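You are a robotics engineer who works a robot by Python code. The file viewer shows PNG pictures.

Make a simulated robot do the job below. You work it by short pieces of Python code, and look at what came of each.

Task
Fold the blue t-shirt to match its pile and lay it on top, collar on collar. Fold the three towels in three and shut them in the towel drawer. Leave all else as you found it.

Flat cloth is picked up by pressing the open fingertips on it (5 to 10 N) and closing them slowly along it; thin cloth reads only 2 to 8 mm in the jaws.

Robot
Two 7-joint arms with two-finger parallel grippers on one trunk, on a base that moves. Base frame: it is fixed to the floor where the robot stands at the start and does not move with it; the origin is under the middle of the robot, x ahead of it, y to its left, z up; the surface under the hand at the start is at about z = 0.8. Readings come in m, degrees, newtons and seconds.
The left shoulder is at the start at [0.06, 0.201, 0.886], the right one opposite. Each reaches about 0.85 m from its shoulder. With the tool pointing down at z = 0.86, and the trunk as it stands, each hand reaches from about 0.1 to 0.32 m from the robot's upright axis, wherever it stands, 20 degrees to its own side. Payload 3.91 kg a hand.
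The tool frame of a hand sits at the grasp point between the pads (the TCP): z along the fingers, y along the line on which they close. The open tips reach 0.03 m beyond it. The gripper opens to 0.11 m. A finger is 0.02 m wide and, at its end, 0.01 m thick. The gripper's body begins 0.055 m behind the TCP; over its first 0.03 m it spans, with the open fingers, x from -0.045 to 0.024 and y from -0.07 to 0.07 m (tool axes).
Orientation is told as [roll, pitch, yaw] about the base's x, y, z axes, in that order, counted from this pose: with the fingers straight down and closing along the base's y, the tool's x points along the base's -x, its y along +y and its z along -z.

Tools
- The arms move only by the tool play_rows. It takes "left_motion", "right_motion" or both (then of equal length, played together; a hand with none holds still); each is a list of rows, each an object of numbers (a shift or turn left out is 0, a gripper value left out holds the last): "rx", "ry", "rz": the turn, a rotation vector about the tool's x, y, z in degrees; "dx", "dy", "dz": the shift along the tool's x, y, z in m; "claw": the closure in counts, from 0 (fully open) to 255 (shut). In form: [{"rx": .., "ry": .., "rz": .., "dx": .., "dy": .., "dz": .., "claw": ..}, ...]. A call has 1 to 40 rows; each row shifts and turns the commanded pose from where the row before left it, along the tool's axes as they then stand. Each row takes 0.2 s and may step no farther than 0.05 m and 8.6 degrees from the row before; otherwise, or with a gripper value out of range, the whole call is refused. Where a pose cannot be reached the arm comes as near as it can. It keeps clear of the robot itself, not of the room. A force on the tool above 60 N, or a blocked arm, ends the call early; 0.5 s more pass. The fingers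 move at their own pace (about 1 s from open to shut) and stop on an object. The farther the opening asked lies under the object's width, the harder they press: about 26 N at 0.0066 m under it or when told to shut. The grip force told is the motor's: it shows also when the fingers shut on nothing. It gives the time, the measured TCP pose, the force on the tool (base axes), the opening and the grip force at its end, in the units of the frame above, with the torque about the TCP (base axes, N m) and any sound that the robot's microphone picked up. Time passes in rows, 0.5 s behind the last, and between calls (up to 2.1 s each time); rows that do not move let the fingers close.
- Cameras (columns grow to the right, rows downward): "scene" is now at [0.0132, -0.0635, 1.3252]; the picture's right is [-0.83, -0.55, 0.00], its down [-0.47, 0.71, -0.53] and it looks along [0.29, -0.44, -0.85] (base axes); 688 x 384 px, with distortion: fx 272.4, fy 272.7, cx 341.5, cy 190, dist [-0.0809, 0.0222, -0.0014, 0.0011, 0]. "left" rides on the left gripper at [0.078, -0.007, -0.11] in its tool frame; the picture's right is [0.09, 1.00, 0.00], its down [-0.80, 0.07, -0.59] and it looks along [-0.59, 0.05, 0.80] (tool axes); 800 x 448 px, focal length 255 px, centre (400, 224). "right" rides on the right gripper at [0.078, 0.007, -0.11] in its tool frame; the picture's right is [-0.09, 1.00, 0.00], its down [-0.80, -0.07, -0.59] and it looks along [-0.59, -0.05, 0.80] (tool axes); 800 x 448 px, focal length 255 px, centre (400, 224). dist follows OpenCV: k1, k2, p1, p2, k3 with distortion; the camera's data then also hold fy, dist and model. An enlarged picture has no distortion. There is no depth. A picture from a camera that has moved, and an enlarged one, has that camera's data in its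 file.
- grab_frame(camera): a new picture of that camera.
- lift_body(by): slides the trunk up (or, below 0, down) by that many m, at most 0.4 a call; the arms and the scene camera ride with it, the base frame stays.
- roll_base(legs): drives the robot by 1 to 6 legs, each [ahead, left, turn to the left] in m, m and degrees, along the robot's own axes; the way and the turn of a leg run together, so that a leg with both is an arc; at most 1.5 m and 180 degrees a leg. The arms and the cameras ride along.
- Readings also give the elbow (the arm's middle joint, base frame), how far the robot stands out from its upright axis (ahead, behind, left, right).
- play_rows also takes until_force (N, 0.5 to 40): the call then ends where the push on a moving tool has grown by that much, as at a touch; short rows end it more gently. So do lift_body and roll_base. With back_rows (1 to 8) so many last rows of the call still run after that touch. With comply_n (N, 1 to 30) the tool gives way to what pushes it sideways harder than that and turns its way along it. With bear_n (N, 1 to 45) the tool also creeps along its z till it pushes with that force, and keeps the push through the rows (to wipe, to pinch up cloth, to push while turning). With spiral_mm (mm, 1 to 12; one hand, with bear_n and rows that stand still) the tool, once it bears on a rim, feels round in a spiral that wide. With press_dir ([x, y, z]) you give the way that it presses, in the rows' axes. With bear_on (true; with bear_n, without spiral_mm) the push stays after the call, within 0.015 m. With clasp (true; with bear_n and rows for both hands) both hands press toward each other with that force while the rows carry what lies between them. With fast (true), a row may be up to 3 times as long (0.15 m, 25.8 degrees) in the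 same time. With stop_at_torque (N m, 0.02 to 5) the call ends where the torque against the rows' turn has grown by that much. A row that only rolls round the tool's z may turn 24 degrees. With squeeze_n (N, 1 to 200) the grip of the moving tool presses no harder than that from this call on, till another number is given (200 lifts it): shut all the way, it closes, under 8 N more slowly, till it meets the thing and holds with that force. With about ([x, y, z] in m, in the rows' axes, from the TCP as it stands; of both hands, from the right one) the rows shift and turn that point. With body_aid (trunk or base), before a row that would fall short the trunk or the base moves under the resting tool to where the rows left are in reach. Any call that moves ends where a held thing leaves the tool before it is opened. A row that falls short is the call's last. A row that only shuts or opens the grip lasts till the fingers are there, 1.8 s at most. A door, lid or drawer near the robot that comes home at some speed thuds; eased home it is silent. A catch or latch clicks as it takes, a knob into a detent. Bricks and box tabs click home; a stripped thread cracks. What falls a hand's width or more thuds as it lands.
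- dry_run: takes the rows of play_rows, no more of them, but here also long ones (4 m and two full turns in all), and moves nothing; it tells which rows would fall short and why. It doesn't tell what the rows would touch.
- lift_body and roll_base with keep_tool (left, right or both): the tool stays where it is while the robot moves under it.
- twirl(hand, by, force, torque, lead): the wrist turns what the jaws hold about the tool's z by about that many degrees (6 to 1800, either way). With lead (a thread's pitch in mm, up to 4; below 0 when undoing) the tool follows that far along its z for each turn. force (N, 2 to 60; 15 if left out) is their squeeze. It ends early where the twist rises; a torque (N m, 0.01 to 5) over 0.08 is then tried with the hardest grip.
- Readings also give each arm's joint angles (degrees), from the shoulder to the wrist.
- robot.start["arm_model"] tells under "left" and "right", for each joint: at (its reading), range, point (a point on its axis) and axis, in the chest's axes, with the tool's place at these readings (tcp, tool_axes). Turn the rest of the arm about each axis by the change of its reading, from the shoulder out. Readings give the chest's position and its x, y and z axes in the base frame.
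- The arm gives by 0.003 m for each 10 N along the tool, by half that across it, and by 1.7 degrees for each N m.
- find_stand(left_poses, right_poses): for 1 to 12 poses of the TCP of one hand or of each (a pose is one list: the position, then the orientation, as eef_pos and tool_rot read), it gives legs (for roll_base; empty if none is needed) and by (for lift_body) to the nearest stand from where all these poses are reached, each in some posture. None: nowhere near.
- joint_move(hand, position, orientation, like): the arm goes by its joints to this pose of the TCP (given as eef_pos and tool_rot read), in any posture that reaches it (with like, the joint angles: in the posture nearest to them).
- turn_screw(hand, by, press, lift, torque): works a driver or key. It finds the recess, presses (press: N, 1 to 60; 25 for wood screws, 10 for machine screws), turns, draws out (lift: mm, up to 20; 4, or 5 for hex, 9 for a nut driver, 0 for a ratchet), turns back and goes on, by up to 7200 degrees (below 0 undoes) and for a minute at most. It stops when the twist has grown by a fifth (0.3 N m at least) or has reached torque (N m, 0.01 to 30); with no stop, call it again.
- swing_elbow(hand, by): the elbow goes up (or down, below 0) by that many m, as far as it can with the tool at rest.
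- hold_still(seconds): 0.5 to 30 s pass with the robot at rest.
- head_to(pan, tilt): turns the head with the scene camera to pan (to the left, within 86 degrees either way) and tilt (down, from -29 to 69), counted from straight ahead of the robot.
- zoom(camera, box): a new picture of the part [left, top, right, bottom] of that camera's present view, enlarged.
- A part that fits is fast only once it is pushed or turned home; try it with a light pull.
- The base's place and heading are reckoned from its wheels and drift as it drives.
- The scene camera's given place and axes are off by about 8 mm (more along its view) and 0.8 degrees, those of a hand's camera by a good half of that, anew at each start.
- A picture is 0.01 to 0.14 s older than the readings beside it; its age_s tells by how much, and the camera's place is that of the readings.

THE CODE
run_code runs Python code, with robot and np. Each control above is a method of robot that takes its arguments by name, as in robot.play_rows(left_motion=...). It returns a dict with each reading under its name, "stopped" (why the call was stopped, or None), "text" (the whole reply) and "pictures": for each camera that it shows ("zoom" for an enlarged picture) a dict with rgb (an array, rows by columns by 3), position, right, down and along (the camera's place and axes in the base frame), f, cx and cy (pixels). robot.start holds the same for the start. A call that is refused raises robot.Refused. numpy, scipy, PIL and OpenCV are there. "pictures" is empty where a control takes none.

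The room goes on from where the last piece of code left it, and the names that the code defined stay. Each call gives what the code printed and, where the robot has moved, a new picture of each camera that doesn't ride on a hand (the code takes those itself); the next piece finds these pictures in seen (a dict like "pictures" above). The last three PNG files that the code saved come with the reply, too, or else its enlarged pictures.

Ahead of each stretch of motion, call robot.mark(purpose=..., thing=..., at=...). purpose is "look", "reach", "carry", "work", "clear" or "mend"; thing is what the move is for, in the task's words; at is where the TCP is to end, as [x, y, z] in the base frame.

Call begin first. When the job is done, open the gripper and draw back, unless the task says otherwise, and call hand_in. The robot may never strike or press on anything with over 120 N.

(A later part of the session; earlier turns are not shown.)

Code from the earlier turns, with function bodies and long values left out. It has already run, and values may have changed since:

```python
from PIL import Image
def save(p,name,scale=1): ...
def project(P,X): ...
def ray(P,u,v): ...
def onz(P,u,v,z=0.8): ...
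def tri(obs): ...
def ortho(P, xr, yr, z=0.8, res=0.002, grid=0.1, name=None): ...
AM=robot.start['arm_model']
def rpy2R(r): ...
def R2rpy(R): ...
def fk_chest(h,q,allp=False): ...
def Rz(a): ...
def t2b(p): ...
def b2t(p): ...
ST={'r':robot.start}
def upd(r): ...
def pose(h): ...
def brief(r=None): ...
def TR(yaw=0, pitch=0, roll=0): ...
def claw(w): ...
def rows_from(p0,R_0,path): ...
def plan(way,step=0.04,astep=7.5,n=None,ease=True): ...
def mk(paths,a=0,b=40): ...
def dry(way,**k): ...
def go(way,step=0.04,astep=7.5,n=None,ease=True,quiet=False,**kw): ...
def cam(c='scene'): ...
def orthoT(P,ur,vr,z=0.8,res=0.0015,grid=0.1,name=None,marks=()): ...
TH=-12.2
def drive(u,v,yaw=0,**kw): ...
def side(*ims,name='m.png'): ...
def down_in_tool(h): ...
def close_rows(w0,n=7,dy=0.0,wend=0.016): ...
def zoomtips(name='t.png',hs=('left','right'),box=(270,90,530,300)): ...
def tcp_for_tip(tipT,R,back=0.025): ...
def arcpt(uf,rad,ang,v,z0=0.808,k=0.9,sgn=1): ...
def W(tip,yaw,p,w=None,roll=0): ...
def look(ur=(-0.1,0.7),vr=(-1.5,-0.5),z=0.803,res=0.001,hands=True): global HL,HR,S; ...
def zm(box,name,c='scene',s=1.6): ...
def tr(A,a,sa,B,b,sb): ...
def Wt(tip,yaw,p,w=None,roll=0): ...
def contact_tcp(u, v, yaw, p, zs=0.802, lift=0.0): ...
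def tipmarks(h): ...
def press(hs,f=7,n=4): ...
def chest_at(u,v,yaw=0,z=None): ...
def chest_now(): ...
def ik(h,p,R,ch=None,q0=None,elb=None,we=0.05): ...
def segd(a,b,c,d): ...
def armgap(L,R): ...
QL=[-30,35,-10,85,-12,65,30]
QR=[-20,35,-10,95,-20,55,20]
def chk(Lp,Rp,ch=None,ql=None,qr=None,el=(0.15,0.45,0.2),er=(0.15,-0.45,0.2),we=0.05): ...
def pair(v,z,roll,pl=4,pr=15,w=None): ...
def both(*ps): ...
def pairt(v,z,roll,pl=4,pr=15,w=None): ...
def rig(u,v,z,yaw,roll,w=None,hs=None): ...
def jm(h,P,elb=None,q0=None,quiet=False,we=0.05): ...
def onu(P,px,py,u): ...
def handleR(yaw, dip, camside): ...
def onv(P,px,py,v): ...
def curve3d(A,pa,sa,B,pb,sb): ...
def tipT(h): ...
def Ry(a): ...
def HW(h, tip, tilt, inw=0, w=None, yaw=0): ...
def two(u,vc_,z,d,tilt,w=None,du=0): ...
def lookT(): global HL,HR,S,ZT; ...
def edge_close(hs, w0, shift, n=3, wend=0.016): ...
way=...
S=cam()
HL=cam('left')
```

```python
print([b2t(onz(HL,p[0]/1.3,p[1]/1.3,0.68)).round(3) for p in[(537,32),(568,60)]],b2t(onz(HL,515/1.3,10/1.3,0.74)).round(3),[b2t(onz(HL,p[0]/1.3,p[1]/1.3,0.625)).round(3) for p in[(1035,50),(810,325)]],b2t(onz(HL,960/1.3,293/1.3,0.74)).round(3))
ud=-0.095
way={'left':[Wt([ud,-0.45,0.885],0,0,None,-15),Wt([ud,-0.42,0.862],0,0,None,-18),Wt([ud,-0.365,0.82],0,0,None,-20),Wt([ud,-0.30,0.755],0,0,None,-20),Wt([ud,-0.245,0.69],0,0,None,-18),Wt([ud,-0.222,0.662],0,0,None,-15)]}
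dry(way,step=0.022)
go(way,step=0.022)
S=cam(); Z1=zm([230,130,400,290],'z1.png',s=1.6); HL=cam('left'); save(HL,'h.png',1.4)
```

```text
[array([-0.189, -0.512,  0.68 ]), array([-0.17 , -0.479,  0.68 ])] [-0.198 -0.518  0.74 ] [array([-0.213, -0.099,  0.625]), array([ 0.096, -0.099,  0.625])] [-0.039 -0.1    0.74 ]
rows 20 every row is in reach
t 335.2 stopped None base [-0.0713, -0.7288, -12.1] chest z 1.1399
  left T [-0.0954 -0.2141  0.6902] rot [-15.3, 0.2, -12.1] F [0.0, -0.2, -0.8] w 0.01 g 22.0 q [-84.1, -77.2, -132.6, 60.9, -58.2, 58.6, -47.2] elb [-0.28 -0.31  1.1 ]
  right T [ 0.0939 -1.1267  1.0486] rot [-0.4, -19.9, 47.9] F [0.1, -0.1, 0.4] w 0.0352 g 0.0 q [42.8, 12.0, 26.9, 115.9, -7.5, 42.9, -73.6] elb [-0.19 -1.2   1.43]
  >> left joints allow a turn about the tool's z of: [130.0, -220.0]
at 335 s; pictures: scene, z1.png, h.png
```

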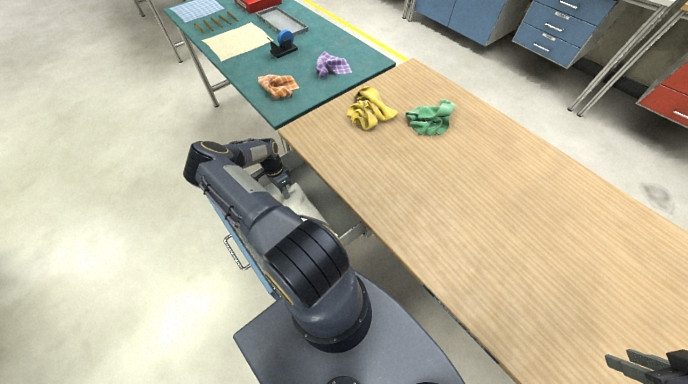

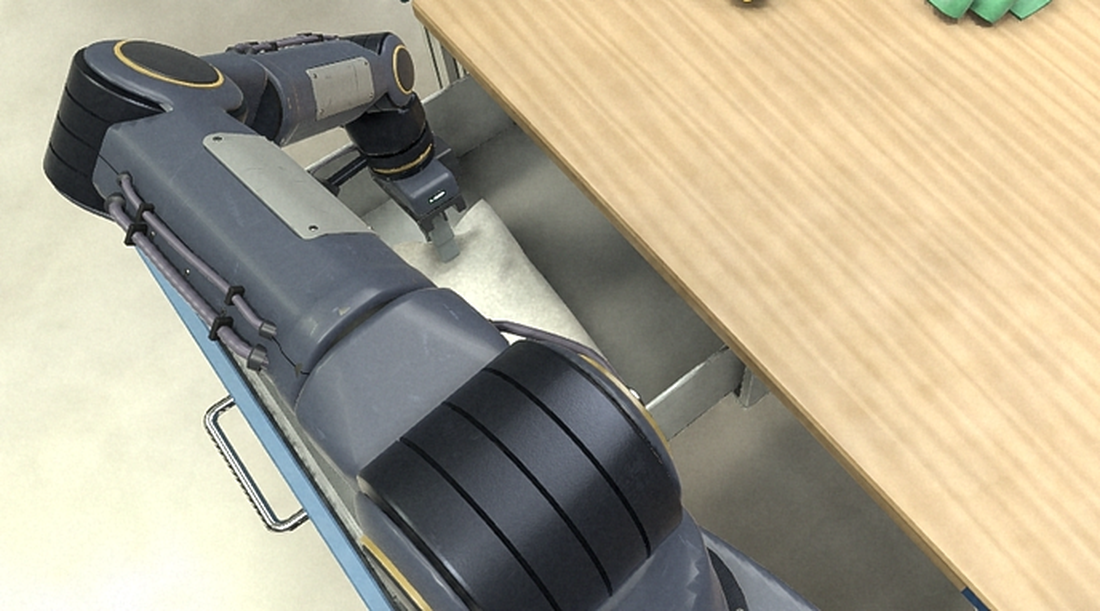

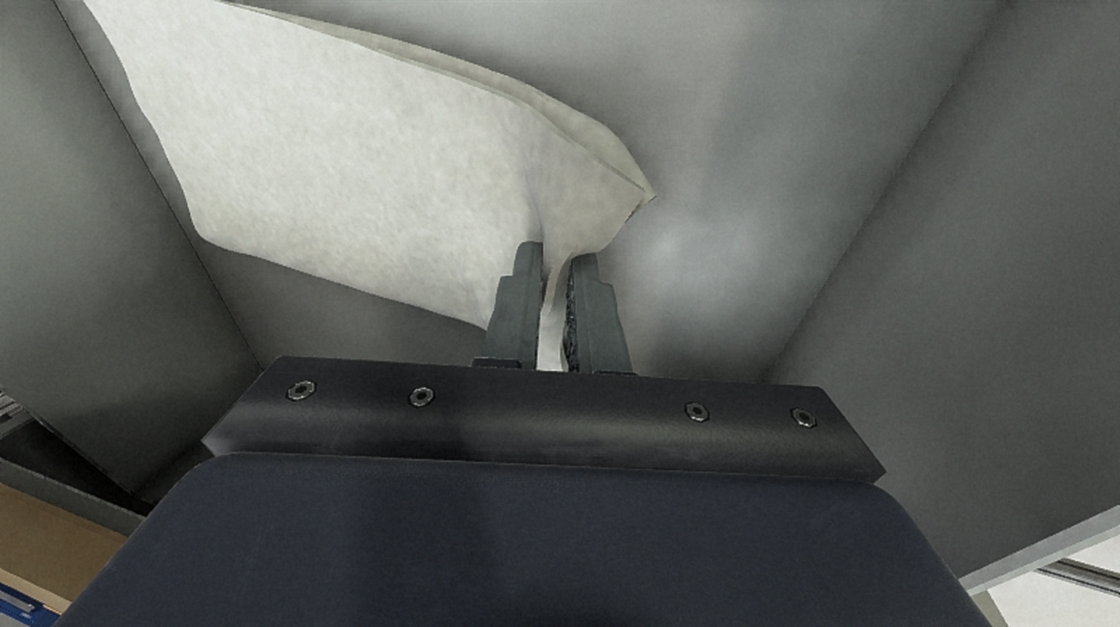

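```python
for z in (0.61,0.62,0.63): print(z,[b2t(onz(HL,p[0]/1.4,p[1]/1.4,z)).round(3) for p in[(65,5),(262,365),(1005,0),(770,380)]])
go({'left':[Wt([ud,-0.212,0.641],0,0,None,-12)]},step=0.008,until_force=3)
robot.mark(purpose='clear',thing='the white towel',at=t2b([-0.10,-0.25,0.85]).round(3).tolist())
tl=tipT('left')
go({'left':[Wt(tl+[0,0.012,0.002],0,0,0.05,-8)]},n=4,quiet=True)
go({'left':[Wt(tl+[0,0.014,0.04],0,0,0.05,-4),Wt([-0.11,-0.27,0.83],0,0,0.05,0)]},step=0.03)
HL=cam('left'); save(HL,'h.png',1.4); orthoT(HL,(-0.33,0.1),(-0.55,-0.05),z=0.64,res=0.0007,grid=0.05,name='o1.png')
```

```text
0.61 [array([-0.17 , -0.543,  0.61 ]), array([ 0.125, -0.548,  0.61 ]), array([-0.2  , -0.092,  0.61 ]), array([-0.019, -0.091,  0.61 ])]
0.62 [array([-0.17 , -0.525,  0.62 ]), array([ 0.109, -0.529,  0.62 ]), array([-0.199, -0.097,  0.62 ]), array([-0.027, -0.096,  0.62 ])]
0.63 [array([-0.17 , -0.506,  0.63 ]), array([ 0.093, -0.51 ,  0.63 ]), array([-0.198, -0.103,  0.63 ]), array([-0.036, -0.102,  0.63 ])]
t 336.4 stopped None base [-0.0713, -0.7288, -12.1] chest z 1.1399
  left T [-0.0947 -0.2055  0.6713] rot [-11.6, -0.4, -12.1] F [-0.5, -0.4, 0.8] w 0.01 g 22.0 q [-84.7, -79.0, -133.7, 59.8, -60.9, 54.1, -46.2] elb [-0.27 -0.31  1.09]
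  right T [ 0.0937 -1.1268  1.0487] rot [-0.4, -19.9, 47.9] F [0.1, -0.1, 0.5] w 0.0352 g 0.0 q [42.8, 12.0, 26.9, 115.9, -7.5, 42.9, -73.6] elb [-0.19 -1.2   1.43]
  >> left joints allow a turn about the tool's z of: [120.0, -220.0]
t 340.4 stopped None base [-0.0713, -0.7288, -12.1] chest z 1.139
  left T [-0.111  -0.2713  0.8591] rot [0.4, 0.2, -12.2] F [0.1, 0.1, -0.1] w 0.05 g 0.0 q [-69.6, -46.7, -123.4, 105.1, -71.3, 46.9, -17.6] elb [-0.33 -0.34  1.28]
  right T [ 0.0938 -1.1269  1.0486] rot [-0.4, -19.9, 47.9] F [0.4, -0.2, 0.5] w 0.0352 g 0.1 q [42.8, 11.9, 26.9, 115.9, -7.4, 43.1, -73.6] elb [-0.19 -1.2   1.43]
  >> left joints allow a turn about the tool's z of: [160.0, -200.0]
at 340 s; pictures: scene, h.png, o1.png
```

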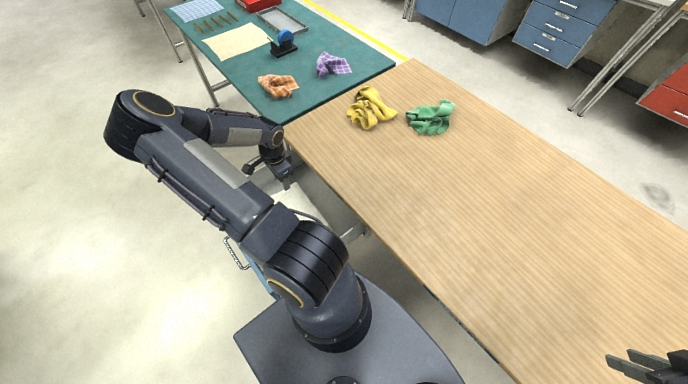

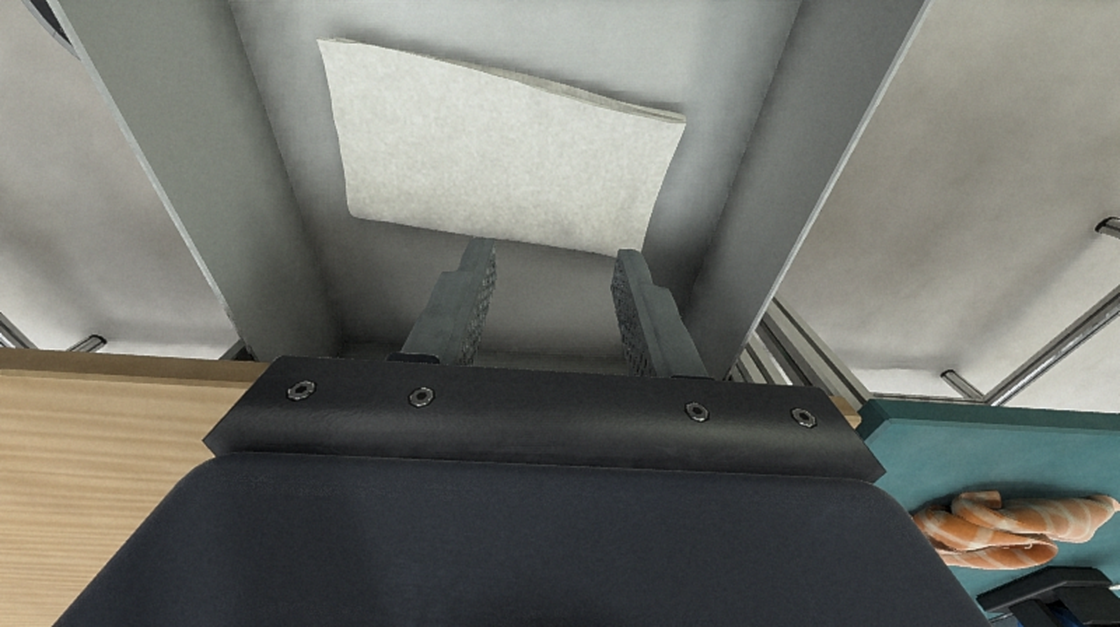

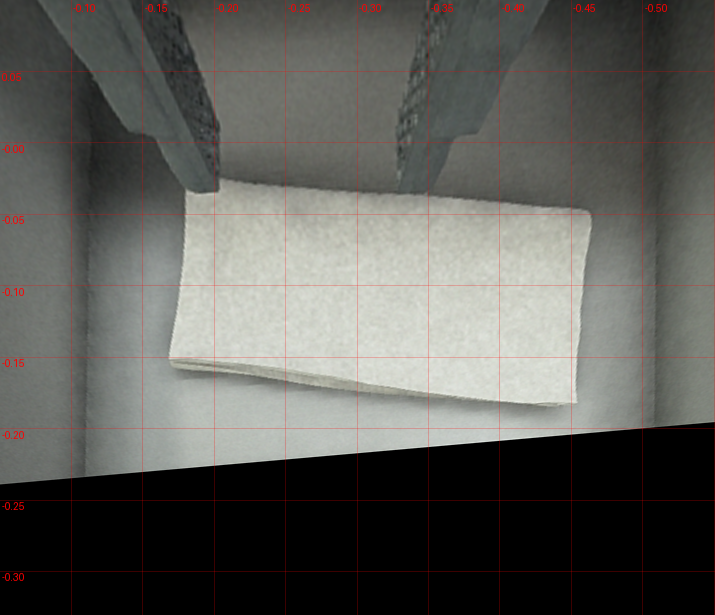

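```python
ZY=zm([335,78,415,138],'z1.png',s=1.8); ZG=zm([395,88,470,145],'z2.png',s=1.8)
S=cam(); TW=robot.zoom(camera='scene',box=[335,75,470,150])['pictures']['zoom']
orthoT(TW,(0.2,0.75),(-0.52,-0.02),z=0.815,res=0.0006,grid=0.05,name='o1.png')
```

```text
at 340 s; pictures: z1.png, z2.png, o1.png
```

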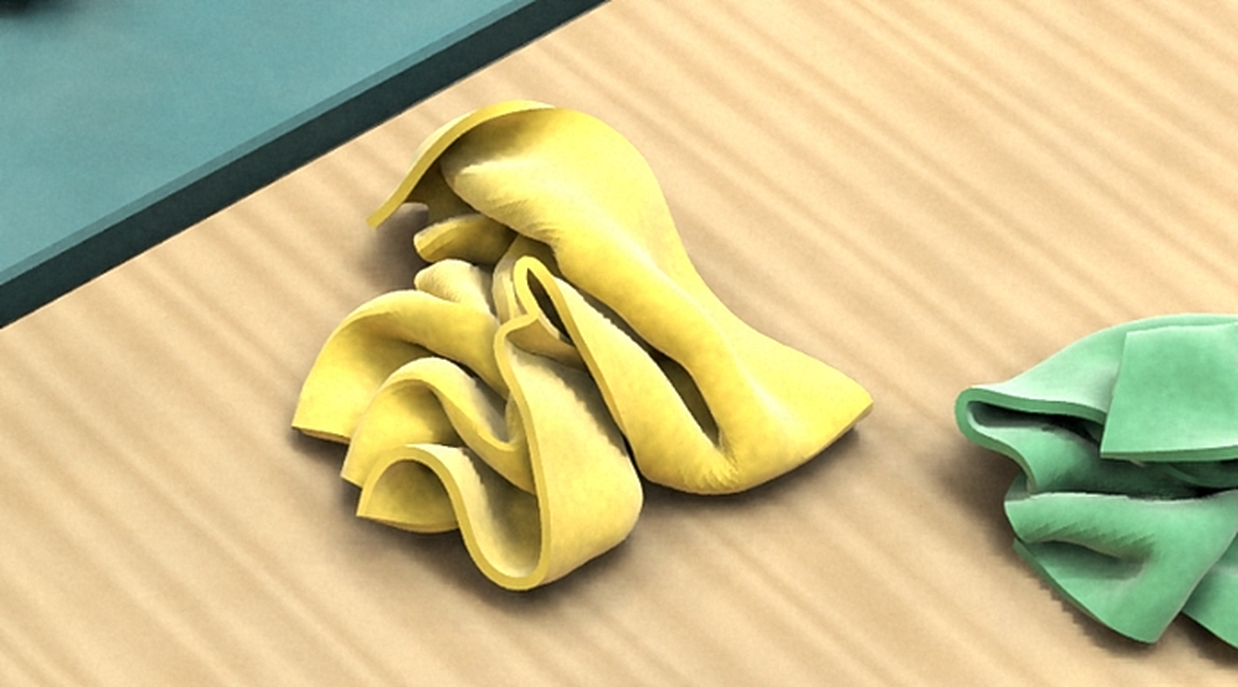

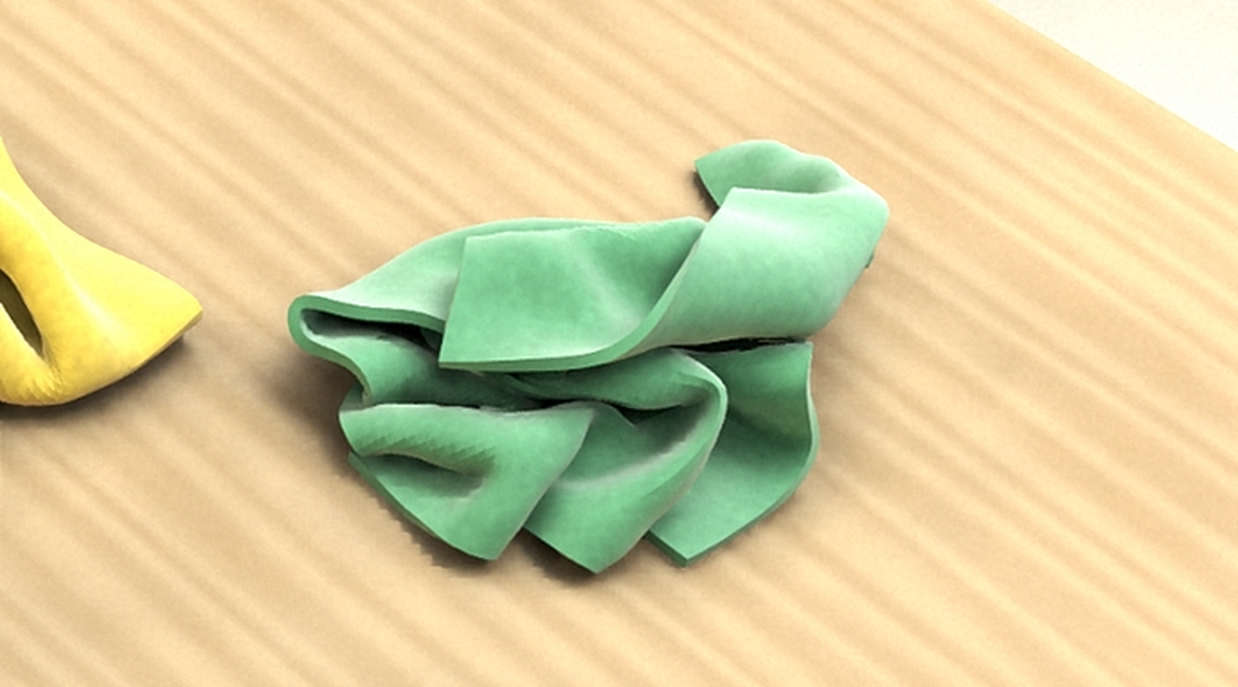

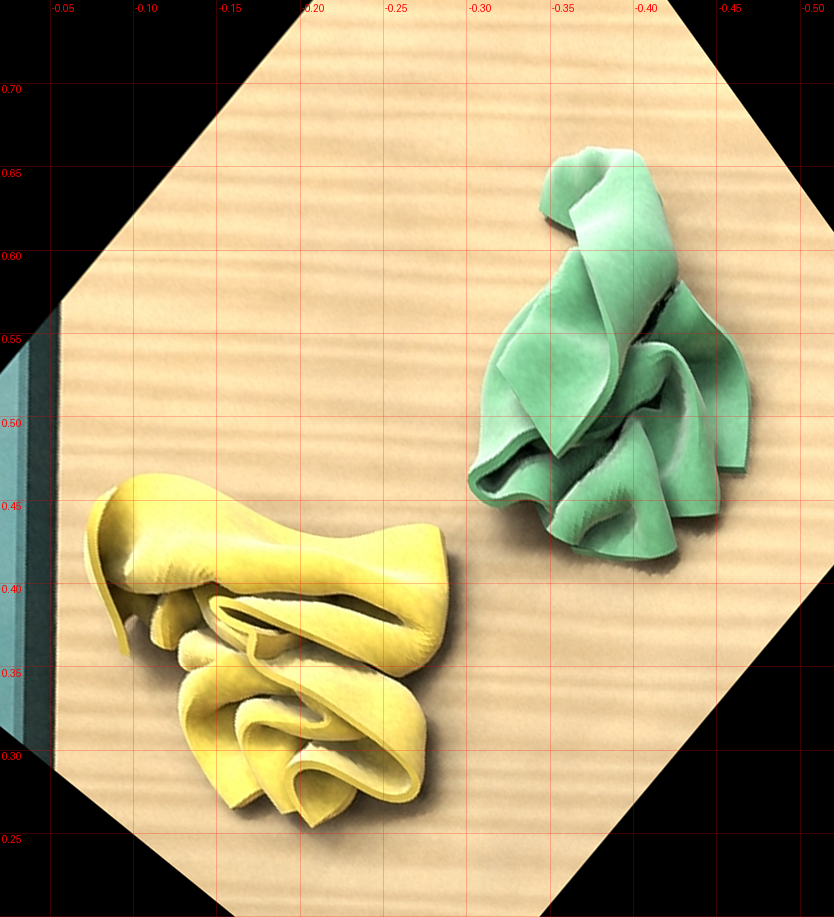

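```python
tgt=HW('left',[0.36,-0.40,0.89],65,0,0.035,yaw=15)
way={'left':[Wt([-0.09,-0.30,0.96],0,0,0.035),Wt([0.12,-0.37,0.99],-40,0,0.035,25),tgt]}
dry(way)
print(ik('left',tgt[0],tgt[1],None,[20,60,10,70,-30,30,-70],(0.2,0.4,0.2))[:3])
```

```text
rows 20 left hand would fall short: row 20 (row 20: joint 2, 5 at its end (1 is at the shoulder); short by 0.012 m and 3.0 degrees; another posture of the arm reaches the last pose; with body_aid the robot looks for a place from which the rows are in reach)
(array([  34.23945837,   57.38977365,    7.18695711,   89.74595293,
         -8.7997766 ,  -37.96785644, -111.85970981]), np.float64(2.9332630962661495e-06), np.float64(0.0005690208733565183))
at 340 s; pictures: scene
```

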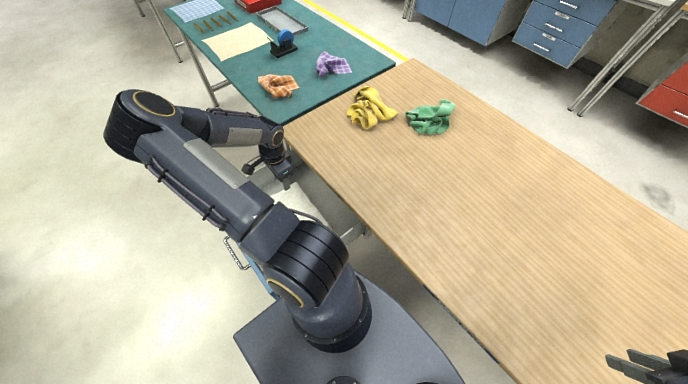

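```python
brief()
```

```text
t 340.4 stopped None base [-0.0713, -0.7288, -12.1] chest z 1.139
  left T [-0.111  -0.2713  0.8591] rot [0.4, 0.2, -12.2] F [0.1, 0.1, -0.1] w 0.05 g 0.0 q [-69.6, -46.7, -123.4, 105.1, -71.3, 46.9, -17.6] elb [-0.33 -0.34  1.28]
  right T [ 0.0938 -1.1269  1.0486] rot [-0.4, -19.9, 47.9] F [0.4, -0.2, 0.5] w 0.0352 g 0.1 q [42.8, 11.9, 26.9, 115.9, -7.4, 43.1, -73.6] elb [-0.19 -1.2   1.43]
  >> left joints allow a turn about the tool's z of: [160.0, -200.0]
at 340 s; pictures: none, as the robot has not moved
```

```python
print(QL,QR, AM['left']['range'])
S=cam(); save(S,'s.png') if False else None
Image.fromarray(np.asarray(S['rgb']).astype(np.uint8)).resize((1376,768),Image.LANCZOS).save('s.png')
Image.fromarray(np.asarray(ZG['rgb']).astype(np.uint8)).resize((int(ZG['rgb'].shape[1]*1.8),int(ZG['rgb'].shape[0]*1.8)),Image.LANCZOS).save('zg.png')
Image.fromarray(np.asarray(ZY['rgb']).astype(np.uint8)).resize((int(ZY['rgb'].shape[1]*1.8),int(ZY['rgb'].shape[0]*1.8)),Image.LANCZOS).save('zy.png')
```

```text
[-30, 35, -10, 85, -12, 65, 30] [-20, 35, -10, 95, -20, 55, 20] [[-129.0, 129.0], [-84.0, 118.0], [-147.0, 147.0], [2.0, 152.0], [-164.0, 164.0], [-115.0, 115.0], [-172.0, 172.0]]
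at 340 s; pictures: s.png, zg.png, zy.png
```

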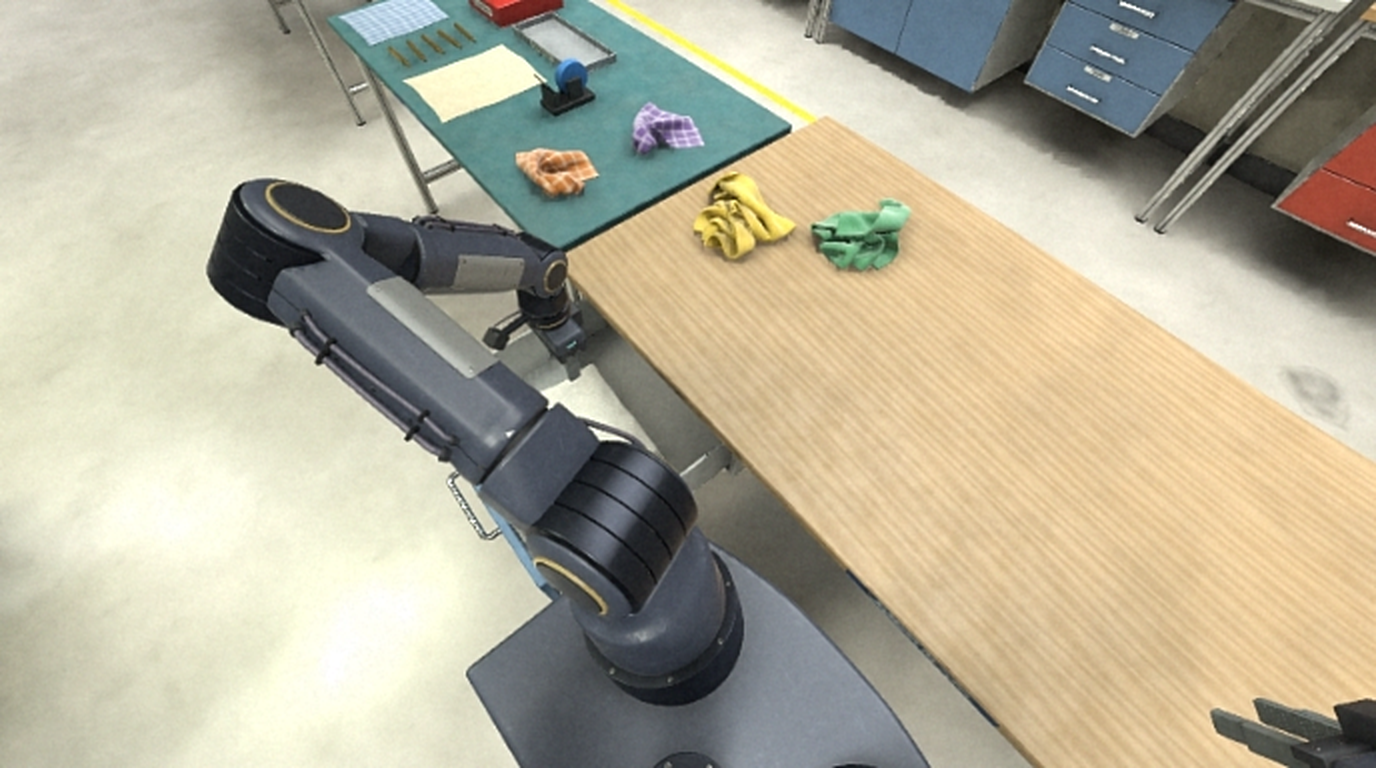

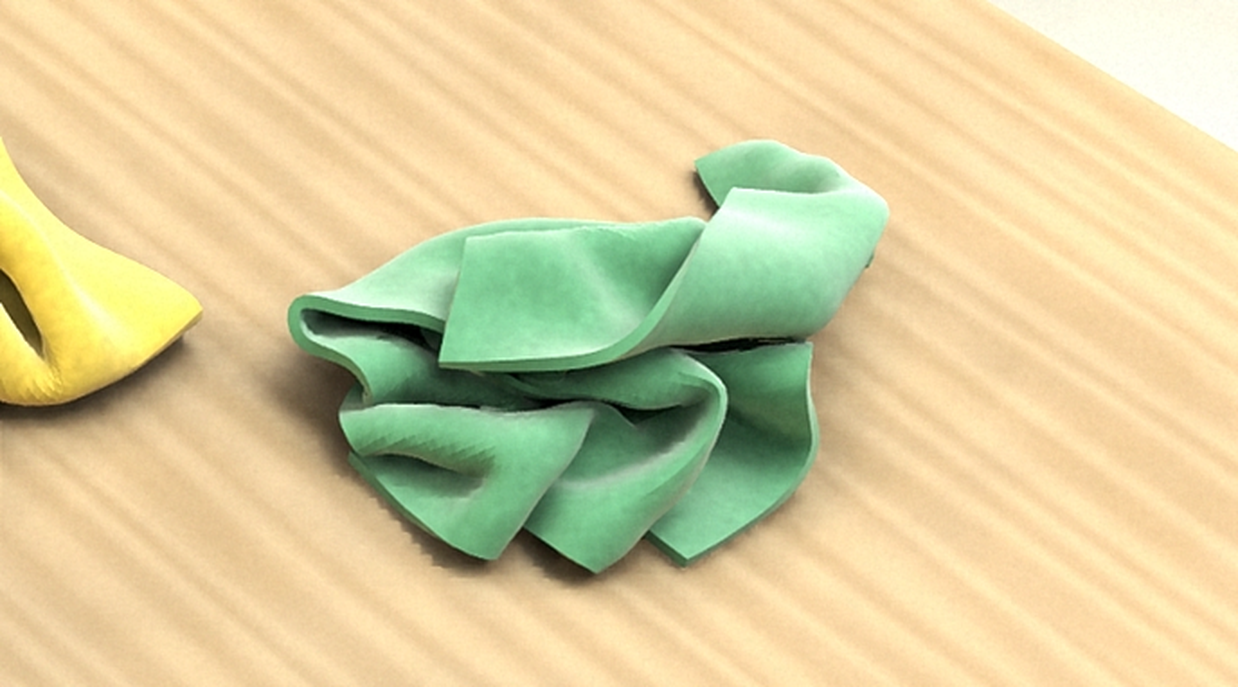

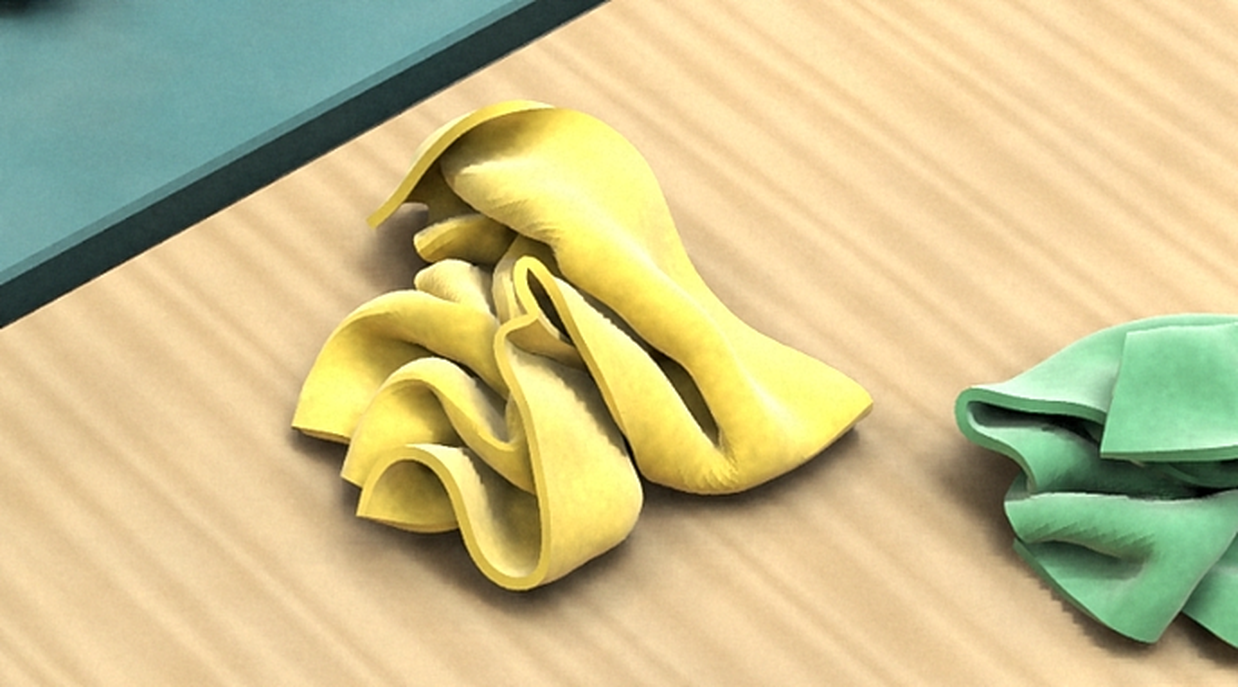

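```python
c,Rc=chest_now()
def fkT(h,q):
    a,B,pts,_=fk_chest(h,q,True); P=Rc@a+c; R=Rc@B
    return b2t(P+R[:,2]*0.03), b2t(Rc@pts[3]+c), b2t(Rc@pts[5]+c), Rz(TH).T@R[:,2]
tgt=HW('left',[0.30,-0.415,0.95],60,0,0.035,yaw=15)
qt,e1,e2,pts=ik('left',tgt[0],tgt[1],None,[34,57,7,90,-9,-38,-112],(0.12,0.45,0.2),0.05); print(qt.round(0),e1,e2,b2t(pts[1]))
qn=np.array(ST['r']['left_joint angles'])
for P0 in [Wt([-0.111,-0.271,0.83],0,0),Wt([-0.09,-0.29,0.95],0,0),Wt([0.0,-0.33,1.0],0,15)]:
    q0,e1,e2,_=ik('left',P0[0],P0[1],None,qn); print('start',q0.round(0),round(e1,4))
    for t in np.linspace(0,1,9):
        a,e,w,z=fkT('left',q0+(qt-q0)*t); print('  ',round(t,2),a.round(2),'elb',e.round(2),'wr',w.round(2),z.round(2))
```

```text
[  52.   46.   32.  106.    9.  -35. -140.] 2.469802080304258e-06 0.0004182710473355271 [-0.09162606 -0.37791014  1.29388164]
start [ -70.  -47. -123.  105.  -71.   47.  -18.] 0.0
   0.0 [-0.11 -0.27  0.83] elb [-0.33 -0.34  1.28] wr [-0.11 -0.27  1.07] [ 0. -0. -1.]
   0.12 [-0.06 -0.21  0.96] elb [-0.36 -0.39  1.34] wr [-0.12 -0.26  1.18] [ 0.29  0.24 -0.93]
   0.25 [ 0.   -0.19  1.09] elb [-0.35 -0.45  1.4 ] wr [-0.11 -0.29  1.27] [ 0.48  0.42 -0.77]
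   0.38 [ 0.08 -0.22  1.18] elb [-0.31 -0.5   1.44] wr [-0.07 -0.34  1.32] [ 0.62  0.49 -0.62]
   0.5 [ 0.16 -0.27  1.19] elb [-0.24 -0.52  1.46] wr [-0.   -0.38  1.32] [ 0.72  0.45 -0.54]
   0.62 [ 0.24 -0.33  1.14] elb [-0.18 -0.52  1.45] wr [ 0.05 -0.41  1.27] [ 0.78  0.34 -0.52]
   0.75 [ 0.28 -0.38  1.07] elb [-0.12 -0.49  1.42] wr [ 0.09 -0.44  1.19] [ 0.82  0.24 -0.53]
   0.88 [ 0.3  -0.41  1.  ] elb [-0.09 -0.44  1.36] wr [ 0.1  -0.46  1.12] [ 0.84  0.18 -0.52]
   1.0 [ 0.3  -0.42  0.95] elb [-0.09 -0.38  1.29] wr [ 0.1  -0.47  1.07] [ 0.84  0.22 -0.5 ]
start [ -60.  -32. -105.  108.  -54.   57.  -23.] 0.0
   0.0 [-0.09 -0.29  0.95] elb [-0.33 -0.39  1.35] wr [-0.09 -0.29  1.19] [ 0. -0. -1.]
   0.12 [-0.03 -0.26  1.04] elb [-0.33 -0.44  1.4 ] wr [-0.09 -0.31  1.26] [ 0.24  0.2  -0.95]
   0.25 [ 0.04 -0.27  1.11] elb [-0.31 -0.49  1.43] wr [-0.06 -0.35  1.31] [ 0.42  0.33 -0.84]
   0.38 [ 0.12 -0.3   1.14] elb [-0.26 -0.52  1.45] wr [-0.01 -0.38  1.32] [ 0.55  0.37 -0.75]
   0.5 [ 0.19 -0.34  1.13] elb [-0.2  -0.53  1.45] wr [ 0.04 -0.41  1.29] [ 0.65  0.33 -0.69]
   0.62 [ 0.25 -0.38  1.08] elb [-0.15 -0.51  1.44] wr [ 0.08 -0.44  1.23] [ 0.72  0.24 -0.65]
   0.75 [ 0.28 -0.41  1.02] elb [-0.1  -0.48  1.4 ] wr [ 0.1  -0.45  1.17] [ 0.77  0.16 -0.61]
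   0.88 [ 0.3  -0.43  0.98] elb [-0.08 -0.43  1.35] wr [ 0.11 -0.46  1.11] [ 0.82  0.15 -0.55]
   1.0 [ 0.3  -0.42  0.95] elb [-0.09 -0.38  1.29] wr [ 0.1  -0.47  1.07] [ 0.84  0.22 -0.5 ]
start [-58. -34. -89. 111. -53.  53. -14.] 0.0
   0.0 [-0.   -0.33  1.  ] elb [-0.34 -0.39  1.35] wr [-0.06 -0.33  1.23] [ 0.26 -0.   -0.97]
   0.12 [ 0.04 -0.31  1.08] elb [-0.34 -0.44  1.39] wr [-0.06 -0.35  1.29] [ 0.45  0.16 -0.88]
   0.25 [ 0.1  -0.33  1.14] elb [-0.31 -0.49  1.43] wr [-0.04 -0.39  1.33] [ 0.58  0.26 -0.77]
   0.38 [ 0.16 -0.36  1.16] elb [-0.27 -0.52  1.45] wr [ 0.   -0.42  1.33] [ 0.66  0.28 -0.69]
   0.5 [ 0.22 -0.39  1.14] elb [-0.21 -0.52  1.46] wr [ 0.05 -0.45  1.29] [ 0.73  0.23 -0.65]
   0.62 [ 0.26 -0.42  1.09] elb [-0.15 -0.51  1.44] wr [ 0.08 -0.46  1.24] [ 0.77  0.17 -0.62]
   0.75 [ 0.29 -0.44  1.04] elb [-0.11 -0.48  1.4 ] wr [ 0.1  -0.47  1.17] [ 0.81  0.12 -0.58]
   0.88 [ 0.3  -0.44  0.99] elb [-0.09 -0.43  1.35] wr [ 0.11 -0.47  1.11] [ 0.83  0.13 -0.54]
   1.0 [ 0.3  -0.42  0.95] elb [-0.09 -0.38  1.29] wr [ 0.1  -0.47  1.07] [ 0.84  0.22 -0.5 ]
at 340 s; pictures: none, as the robot has not moved
```

```python
robot.mark(purpose='reach',thing='green towel',at=t2b([0.445,-0.377,0.855]).tolist())
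go({'left':[Wt([-0.10,-0.28,0.91],0,2,0.04),Wt([-0.03,-0.32,1.0],0,12,0.035)]},quiet=True)
tgt=HW('left',[0.33,-0.41,0.935],60,0,0.035,yaw=15)
qt,e1,e2,pts=ik('left',tgt[0],tgt[1],None,[34,57,7,90,-9,-38,-112],(0.12,0.45,0.2),0.05); print(qt.round(0),e1,e2,b2t(pts[1]))
r=upd(robot.joint_move(hand='left',position=np.asarray(tgt[0]).tolist(),orientation=R2rpy(tgt[1]).tolist(),like=qt.tolist())); brief(r)
HL=cam('left'); save(HL,'h.png',1.6)
ZL=zm([250,60,570,260],'zl.png','left',1.6)
```

```text
[  48.   50.   29.   99.    9.  -33. -141.] 3.08061419205113e-06 0.0004892502957866499 [-0.06942499 -0.3815686   1.27527841]
t 345.9 stopped None base [-0.0713, -0.7288, -12.1] chest z 1.1392
  left T [ 0.3054 -0.4173  0.9494] rot [59.9, 0.0, -87.3] F [0.2, 0.1, -0.5] w 0.0348 g 0.0 q [45.6, 48.9, 25.0, 99.2, 6.7, -32.1, -135.5] elb [-0.06 -0.39  1.29]
  right T [ 0.094  -1.1273  1.0483] rot [-0.4, -19.9, 47.9] F [0.0, 0.1, 0.8] w 0.0352 g 0.0 q [42.9, 11.8, 26.9, 116.0, -7.3, 43.0, -73.7] elb [-0.19 -1.2   1.43]
at 346 s; pictures: scene, h.png, zl.png
```

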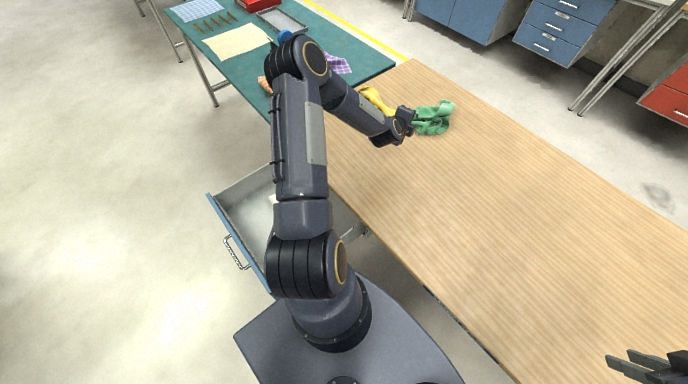

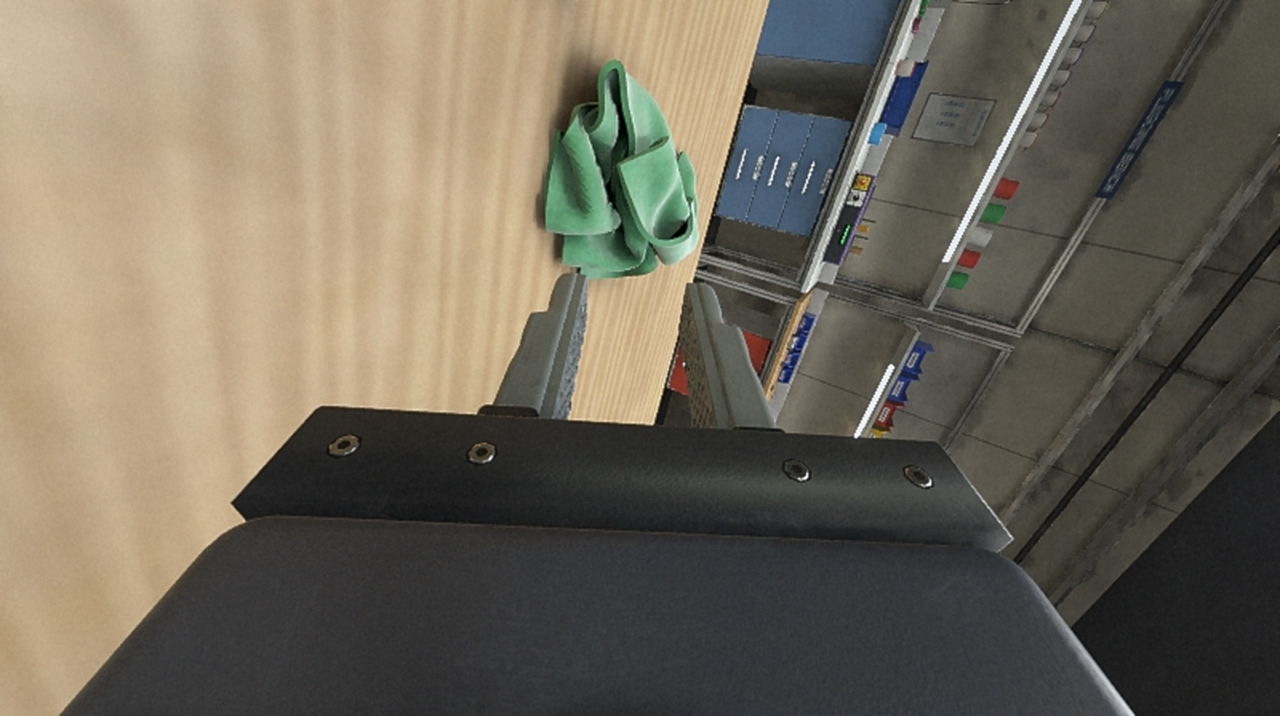

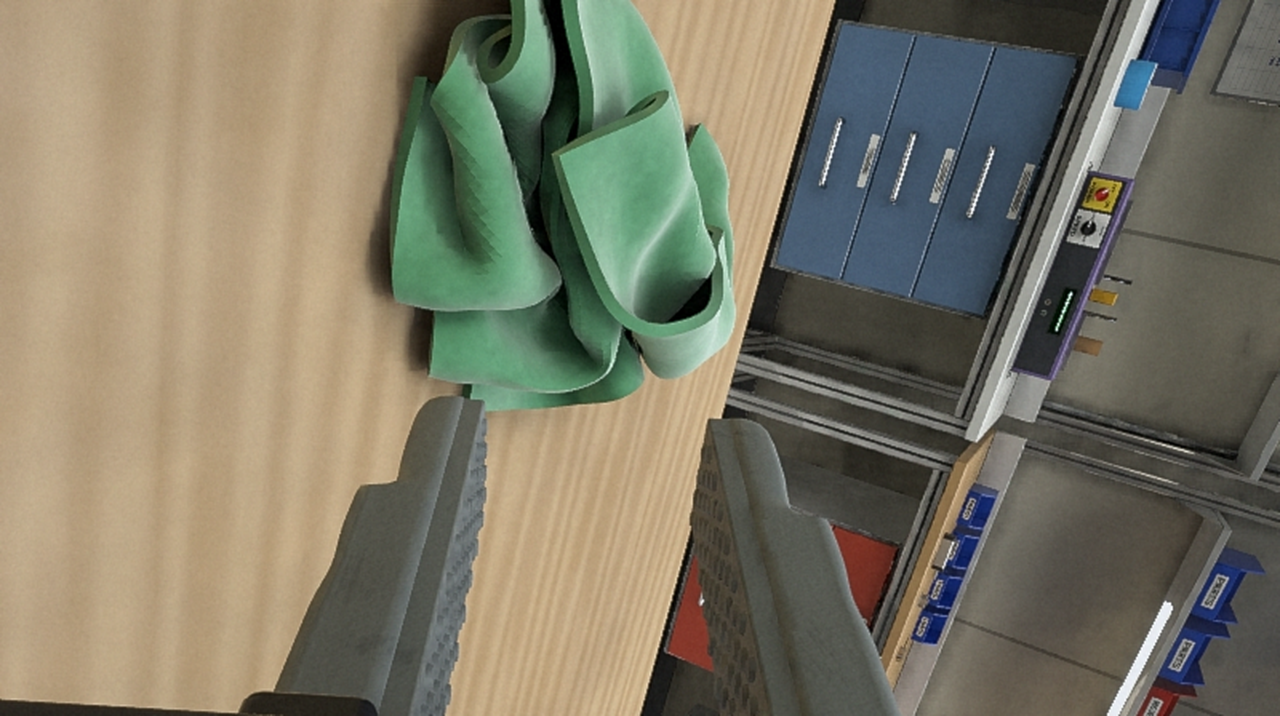

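```python
C=tr(ZG,(441,363),1.8,ZL,(556,155),1.6)
E1=tr(ZG,(466,238),1.8,ZL,(667,93),1.6)
E2=tr(ZG,(733,189),1.8,ZL,(718,231),1.6)
for X,e,b in curve3d(ZG,[(480,366),(520,366),(560,364),(600,357),(640,335)],1.8,ZL,[(556,155),(567,205),(582,255),(605,298),(640,330),(690,325),(717,300)],1.6): print('edge',b2t(X).round(3),round(e,4),b.round(0))
print('front fold'); tr(ZG,(590,408),1.8,ZL,(560,278),1.6); tr(ZG,(492,558),1.8,ZL,(397,300),1.6); tr(ZG,(597,572),1.8,ZL,(431,374),1.6)
tr(ZG,(342,415),1.8,ZL,(432,95),1.6)
ZL2=zm([340,60,460,190],'zl2.png','left',1.3)
```

```text
[ 0.4641 -0.3607  0.8309] [0.0025 0.0025]
[ 0.4989 -0.3347  0.8477] [0.003 0.003]
[ 0.5966 -0.3731  0.8396] [0.0024 0.0024]
edge [ 0.445 -0.386  0.858] 0.0017 [582. 254.]
edge [ 0.467 -0.387  0.846] 0.0017 [582. 254.]
edge [ 0.49  -0.389  0.833] 0.0014 [582. 254.]
edge [ 0.515 -0.39   0.821] 0.0003 [582. 254.]
edge [ 0.506 -0.405  0.846] 0.0 [619. 311.]
front fold
[ 0.4983 -0.4004  0.82  ] [0.0034 0.0034]
[ 0.4431 -0.4143  0.7934] [0.0012 0.0012]
[ 0.4655 -0.4409  0.794 ] [0.0018 0.0018]
[ 0.4306 -0.3507  0.8127] [0.0034 0.0034]
at 346 s; pictures: zl2.png
```

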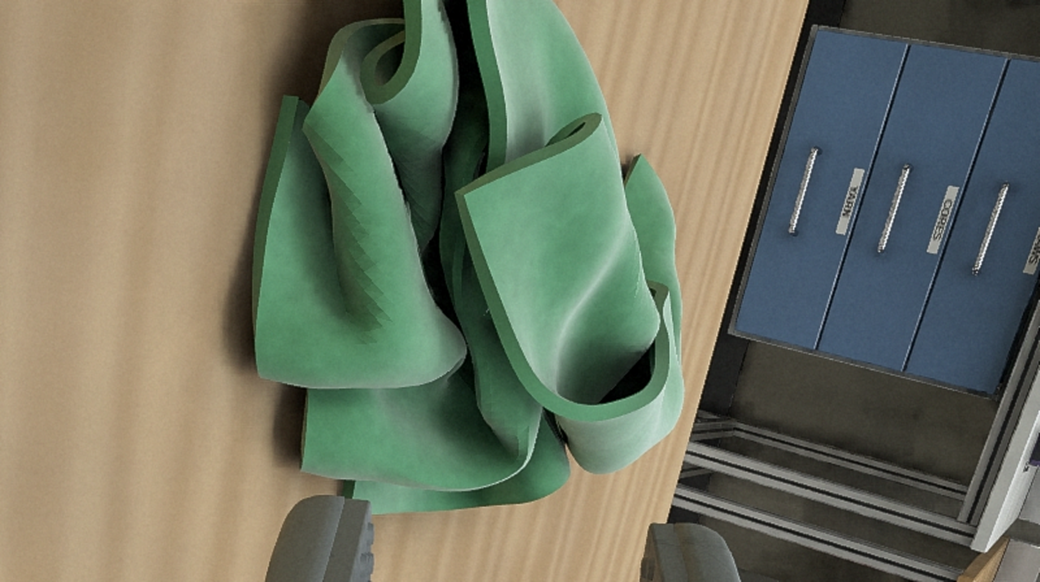

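```python
P1=HW('left',[0.42,-0.369,0.862],63,0,0.035,yaw=3)
go({'left':[HW('left',[0.385,-0.385,0.885],62,0,0.035,yaw=7),P1]},step=0.03)
ZL3=zm([300,90,500,290],'zl3.png','left',1.4)
print(ZL3['rgb'].shape)
ZS=zm([390,85,470,145],'zs.png','scene',1.6)
```

```text
t 347.5 stopped None base [-0.0713, -0.7288, -12.1] chest z 1.1393
  left T [ 0.3932 -0.37    0.8761] rot [63.1, 0.0, -98.9] F [0.2, -0.3, -0.5] w 0.0348 g 0.1 q [53.5, 72.9, 40.2, 65.7, -26.1, -9.6, -131.4] elb [-0.05 -0.36  1.14]
  right T [ 0.0939 -1.1272  1.0485] rot [-0.4, -19.9, 47.9] F [0.1, -0.1, 0.5] w 0.0352 g 0.0 q [42.9, 11.7, 26.9, 116.1, -7.3, 43.0, -73.7] elb [-0.19 -1.2   1.43]
  >> left joints allow a turn about the tool's z of: [180.0, -360.0]
(448, 800, 3)
at 348 s; pictures: scene, zl3.png, zs.png
```

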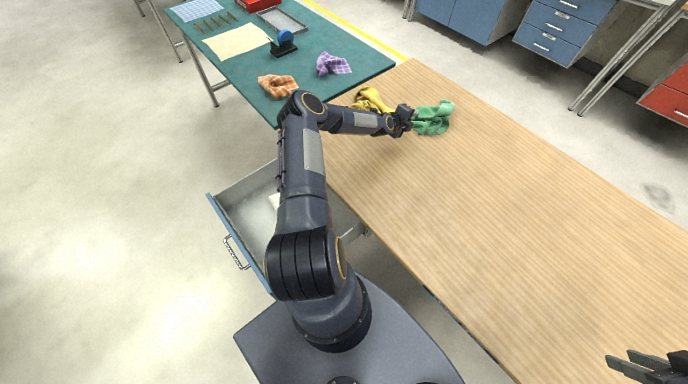

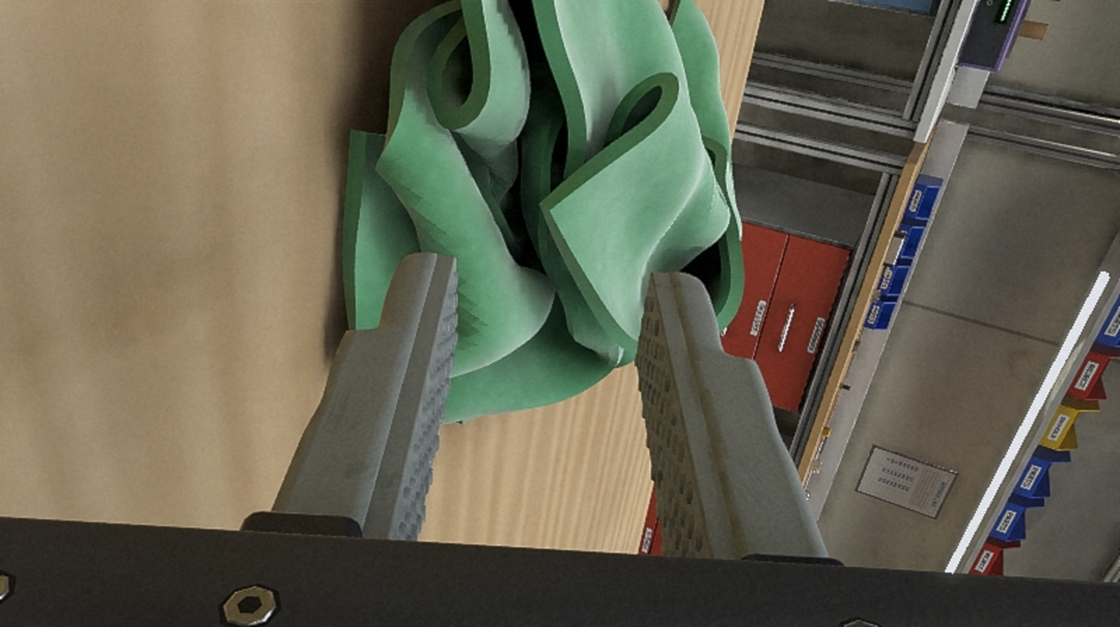

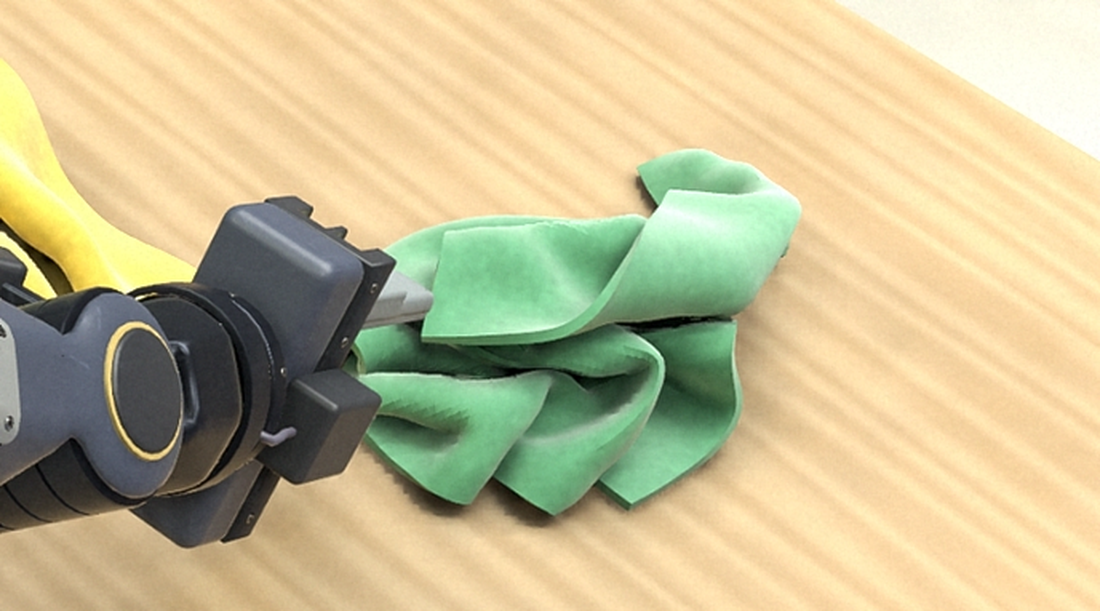

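```python
C=tr(ZL2,(461,192),1.3,ZL3,(545,207),1.4)
tr(ZG,(441,363),1.8,ZL3,(545,207),1.4)
print('E1'); tr(ZL2,(596,118),1.3,ZL3,(672,76),1.4)
print('front fold left'); tr(ZL2,(305,128),1.3,ZL3,(378,168),1.4)
print('front fold right'); tr(ZL2,(467,355),1.3,ZL3,(555,292),1.4)
print('table corner'); tr(ZL2,(285,97),1.3,ZL3,(351,131),1.4)
print('loop'); tr(ZL2,(372,102),1.3,ZL3,(445,129),1.4)
print(tipT('left'))
m=tipmarks('left'); print(np.round([project(ZL3,t2b(x))*1.4 for x in m]))
for X,e,b in curve3d(ZG,[(310,298),(350,305),(390,315),(430,322)],1.8,ZL3,[(535,0),(560,70),(577,120),(577,165)],1.4): print('under edge',b2t(X).round(3),round(e,4),b.round(0))
```

```text
[ 0.4515 -0.3592  0.8417] [0.0004 0.0004]
[ 0.4597 -0.3636  0.8357] [0.0025 0.0025]
E1
[ 0.4943 -0.3335  0.8524] [0.0007 0.0007]
front fold left
[ 0.4323 -0.3536  0.8085] [0.0006 0.0006]
front fold right
[ 0.493  -0.3998  0.8281] [0.0004 0.0004]
table corner
[ 0.4347 -0.3479  0.7994] [0.0004 0.0004]
loop
[ 0.4423 -0.3446  0.8192] [0.0007 0.0007]
[ 0.41987271 -0.36843026  0.86252696]
[[470. 353.]
 [421. 349.]
 [471. 264.]
 [419. 260.]
 [637. 365.]
 [684. 369.]
 [651. 278.]
 [702. 282.]]
under edge [ 0.421 -0.333  0.862] 0.0 [577. 133.]
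under edge [ 0.433 -0.34   0.857] 0.0 [577. 156.]
under edge [ 0.448 -0.347  0.85 ] 0.0009 [577. 165.]
under edge [ 0.464 -0.353  0.842] 0.0016 [577. 165.]
at 348 s; pictures: none, as the robot has not moved
```

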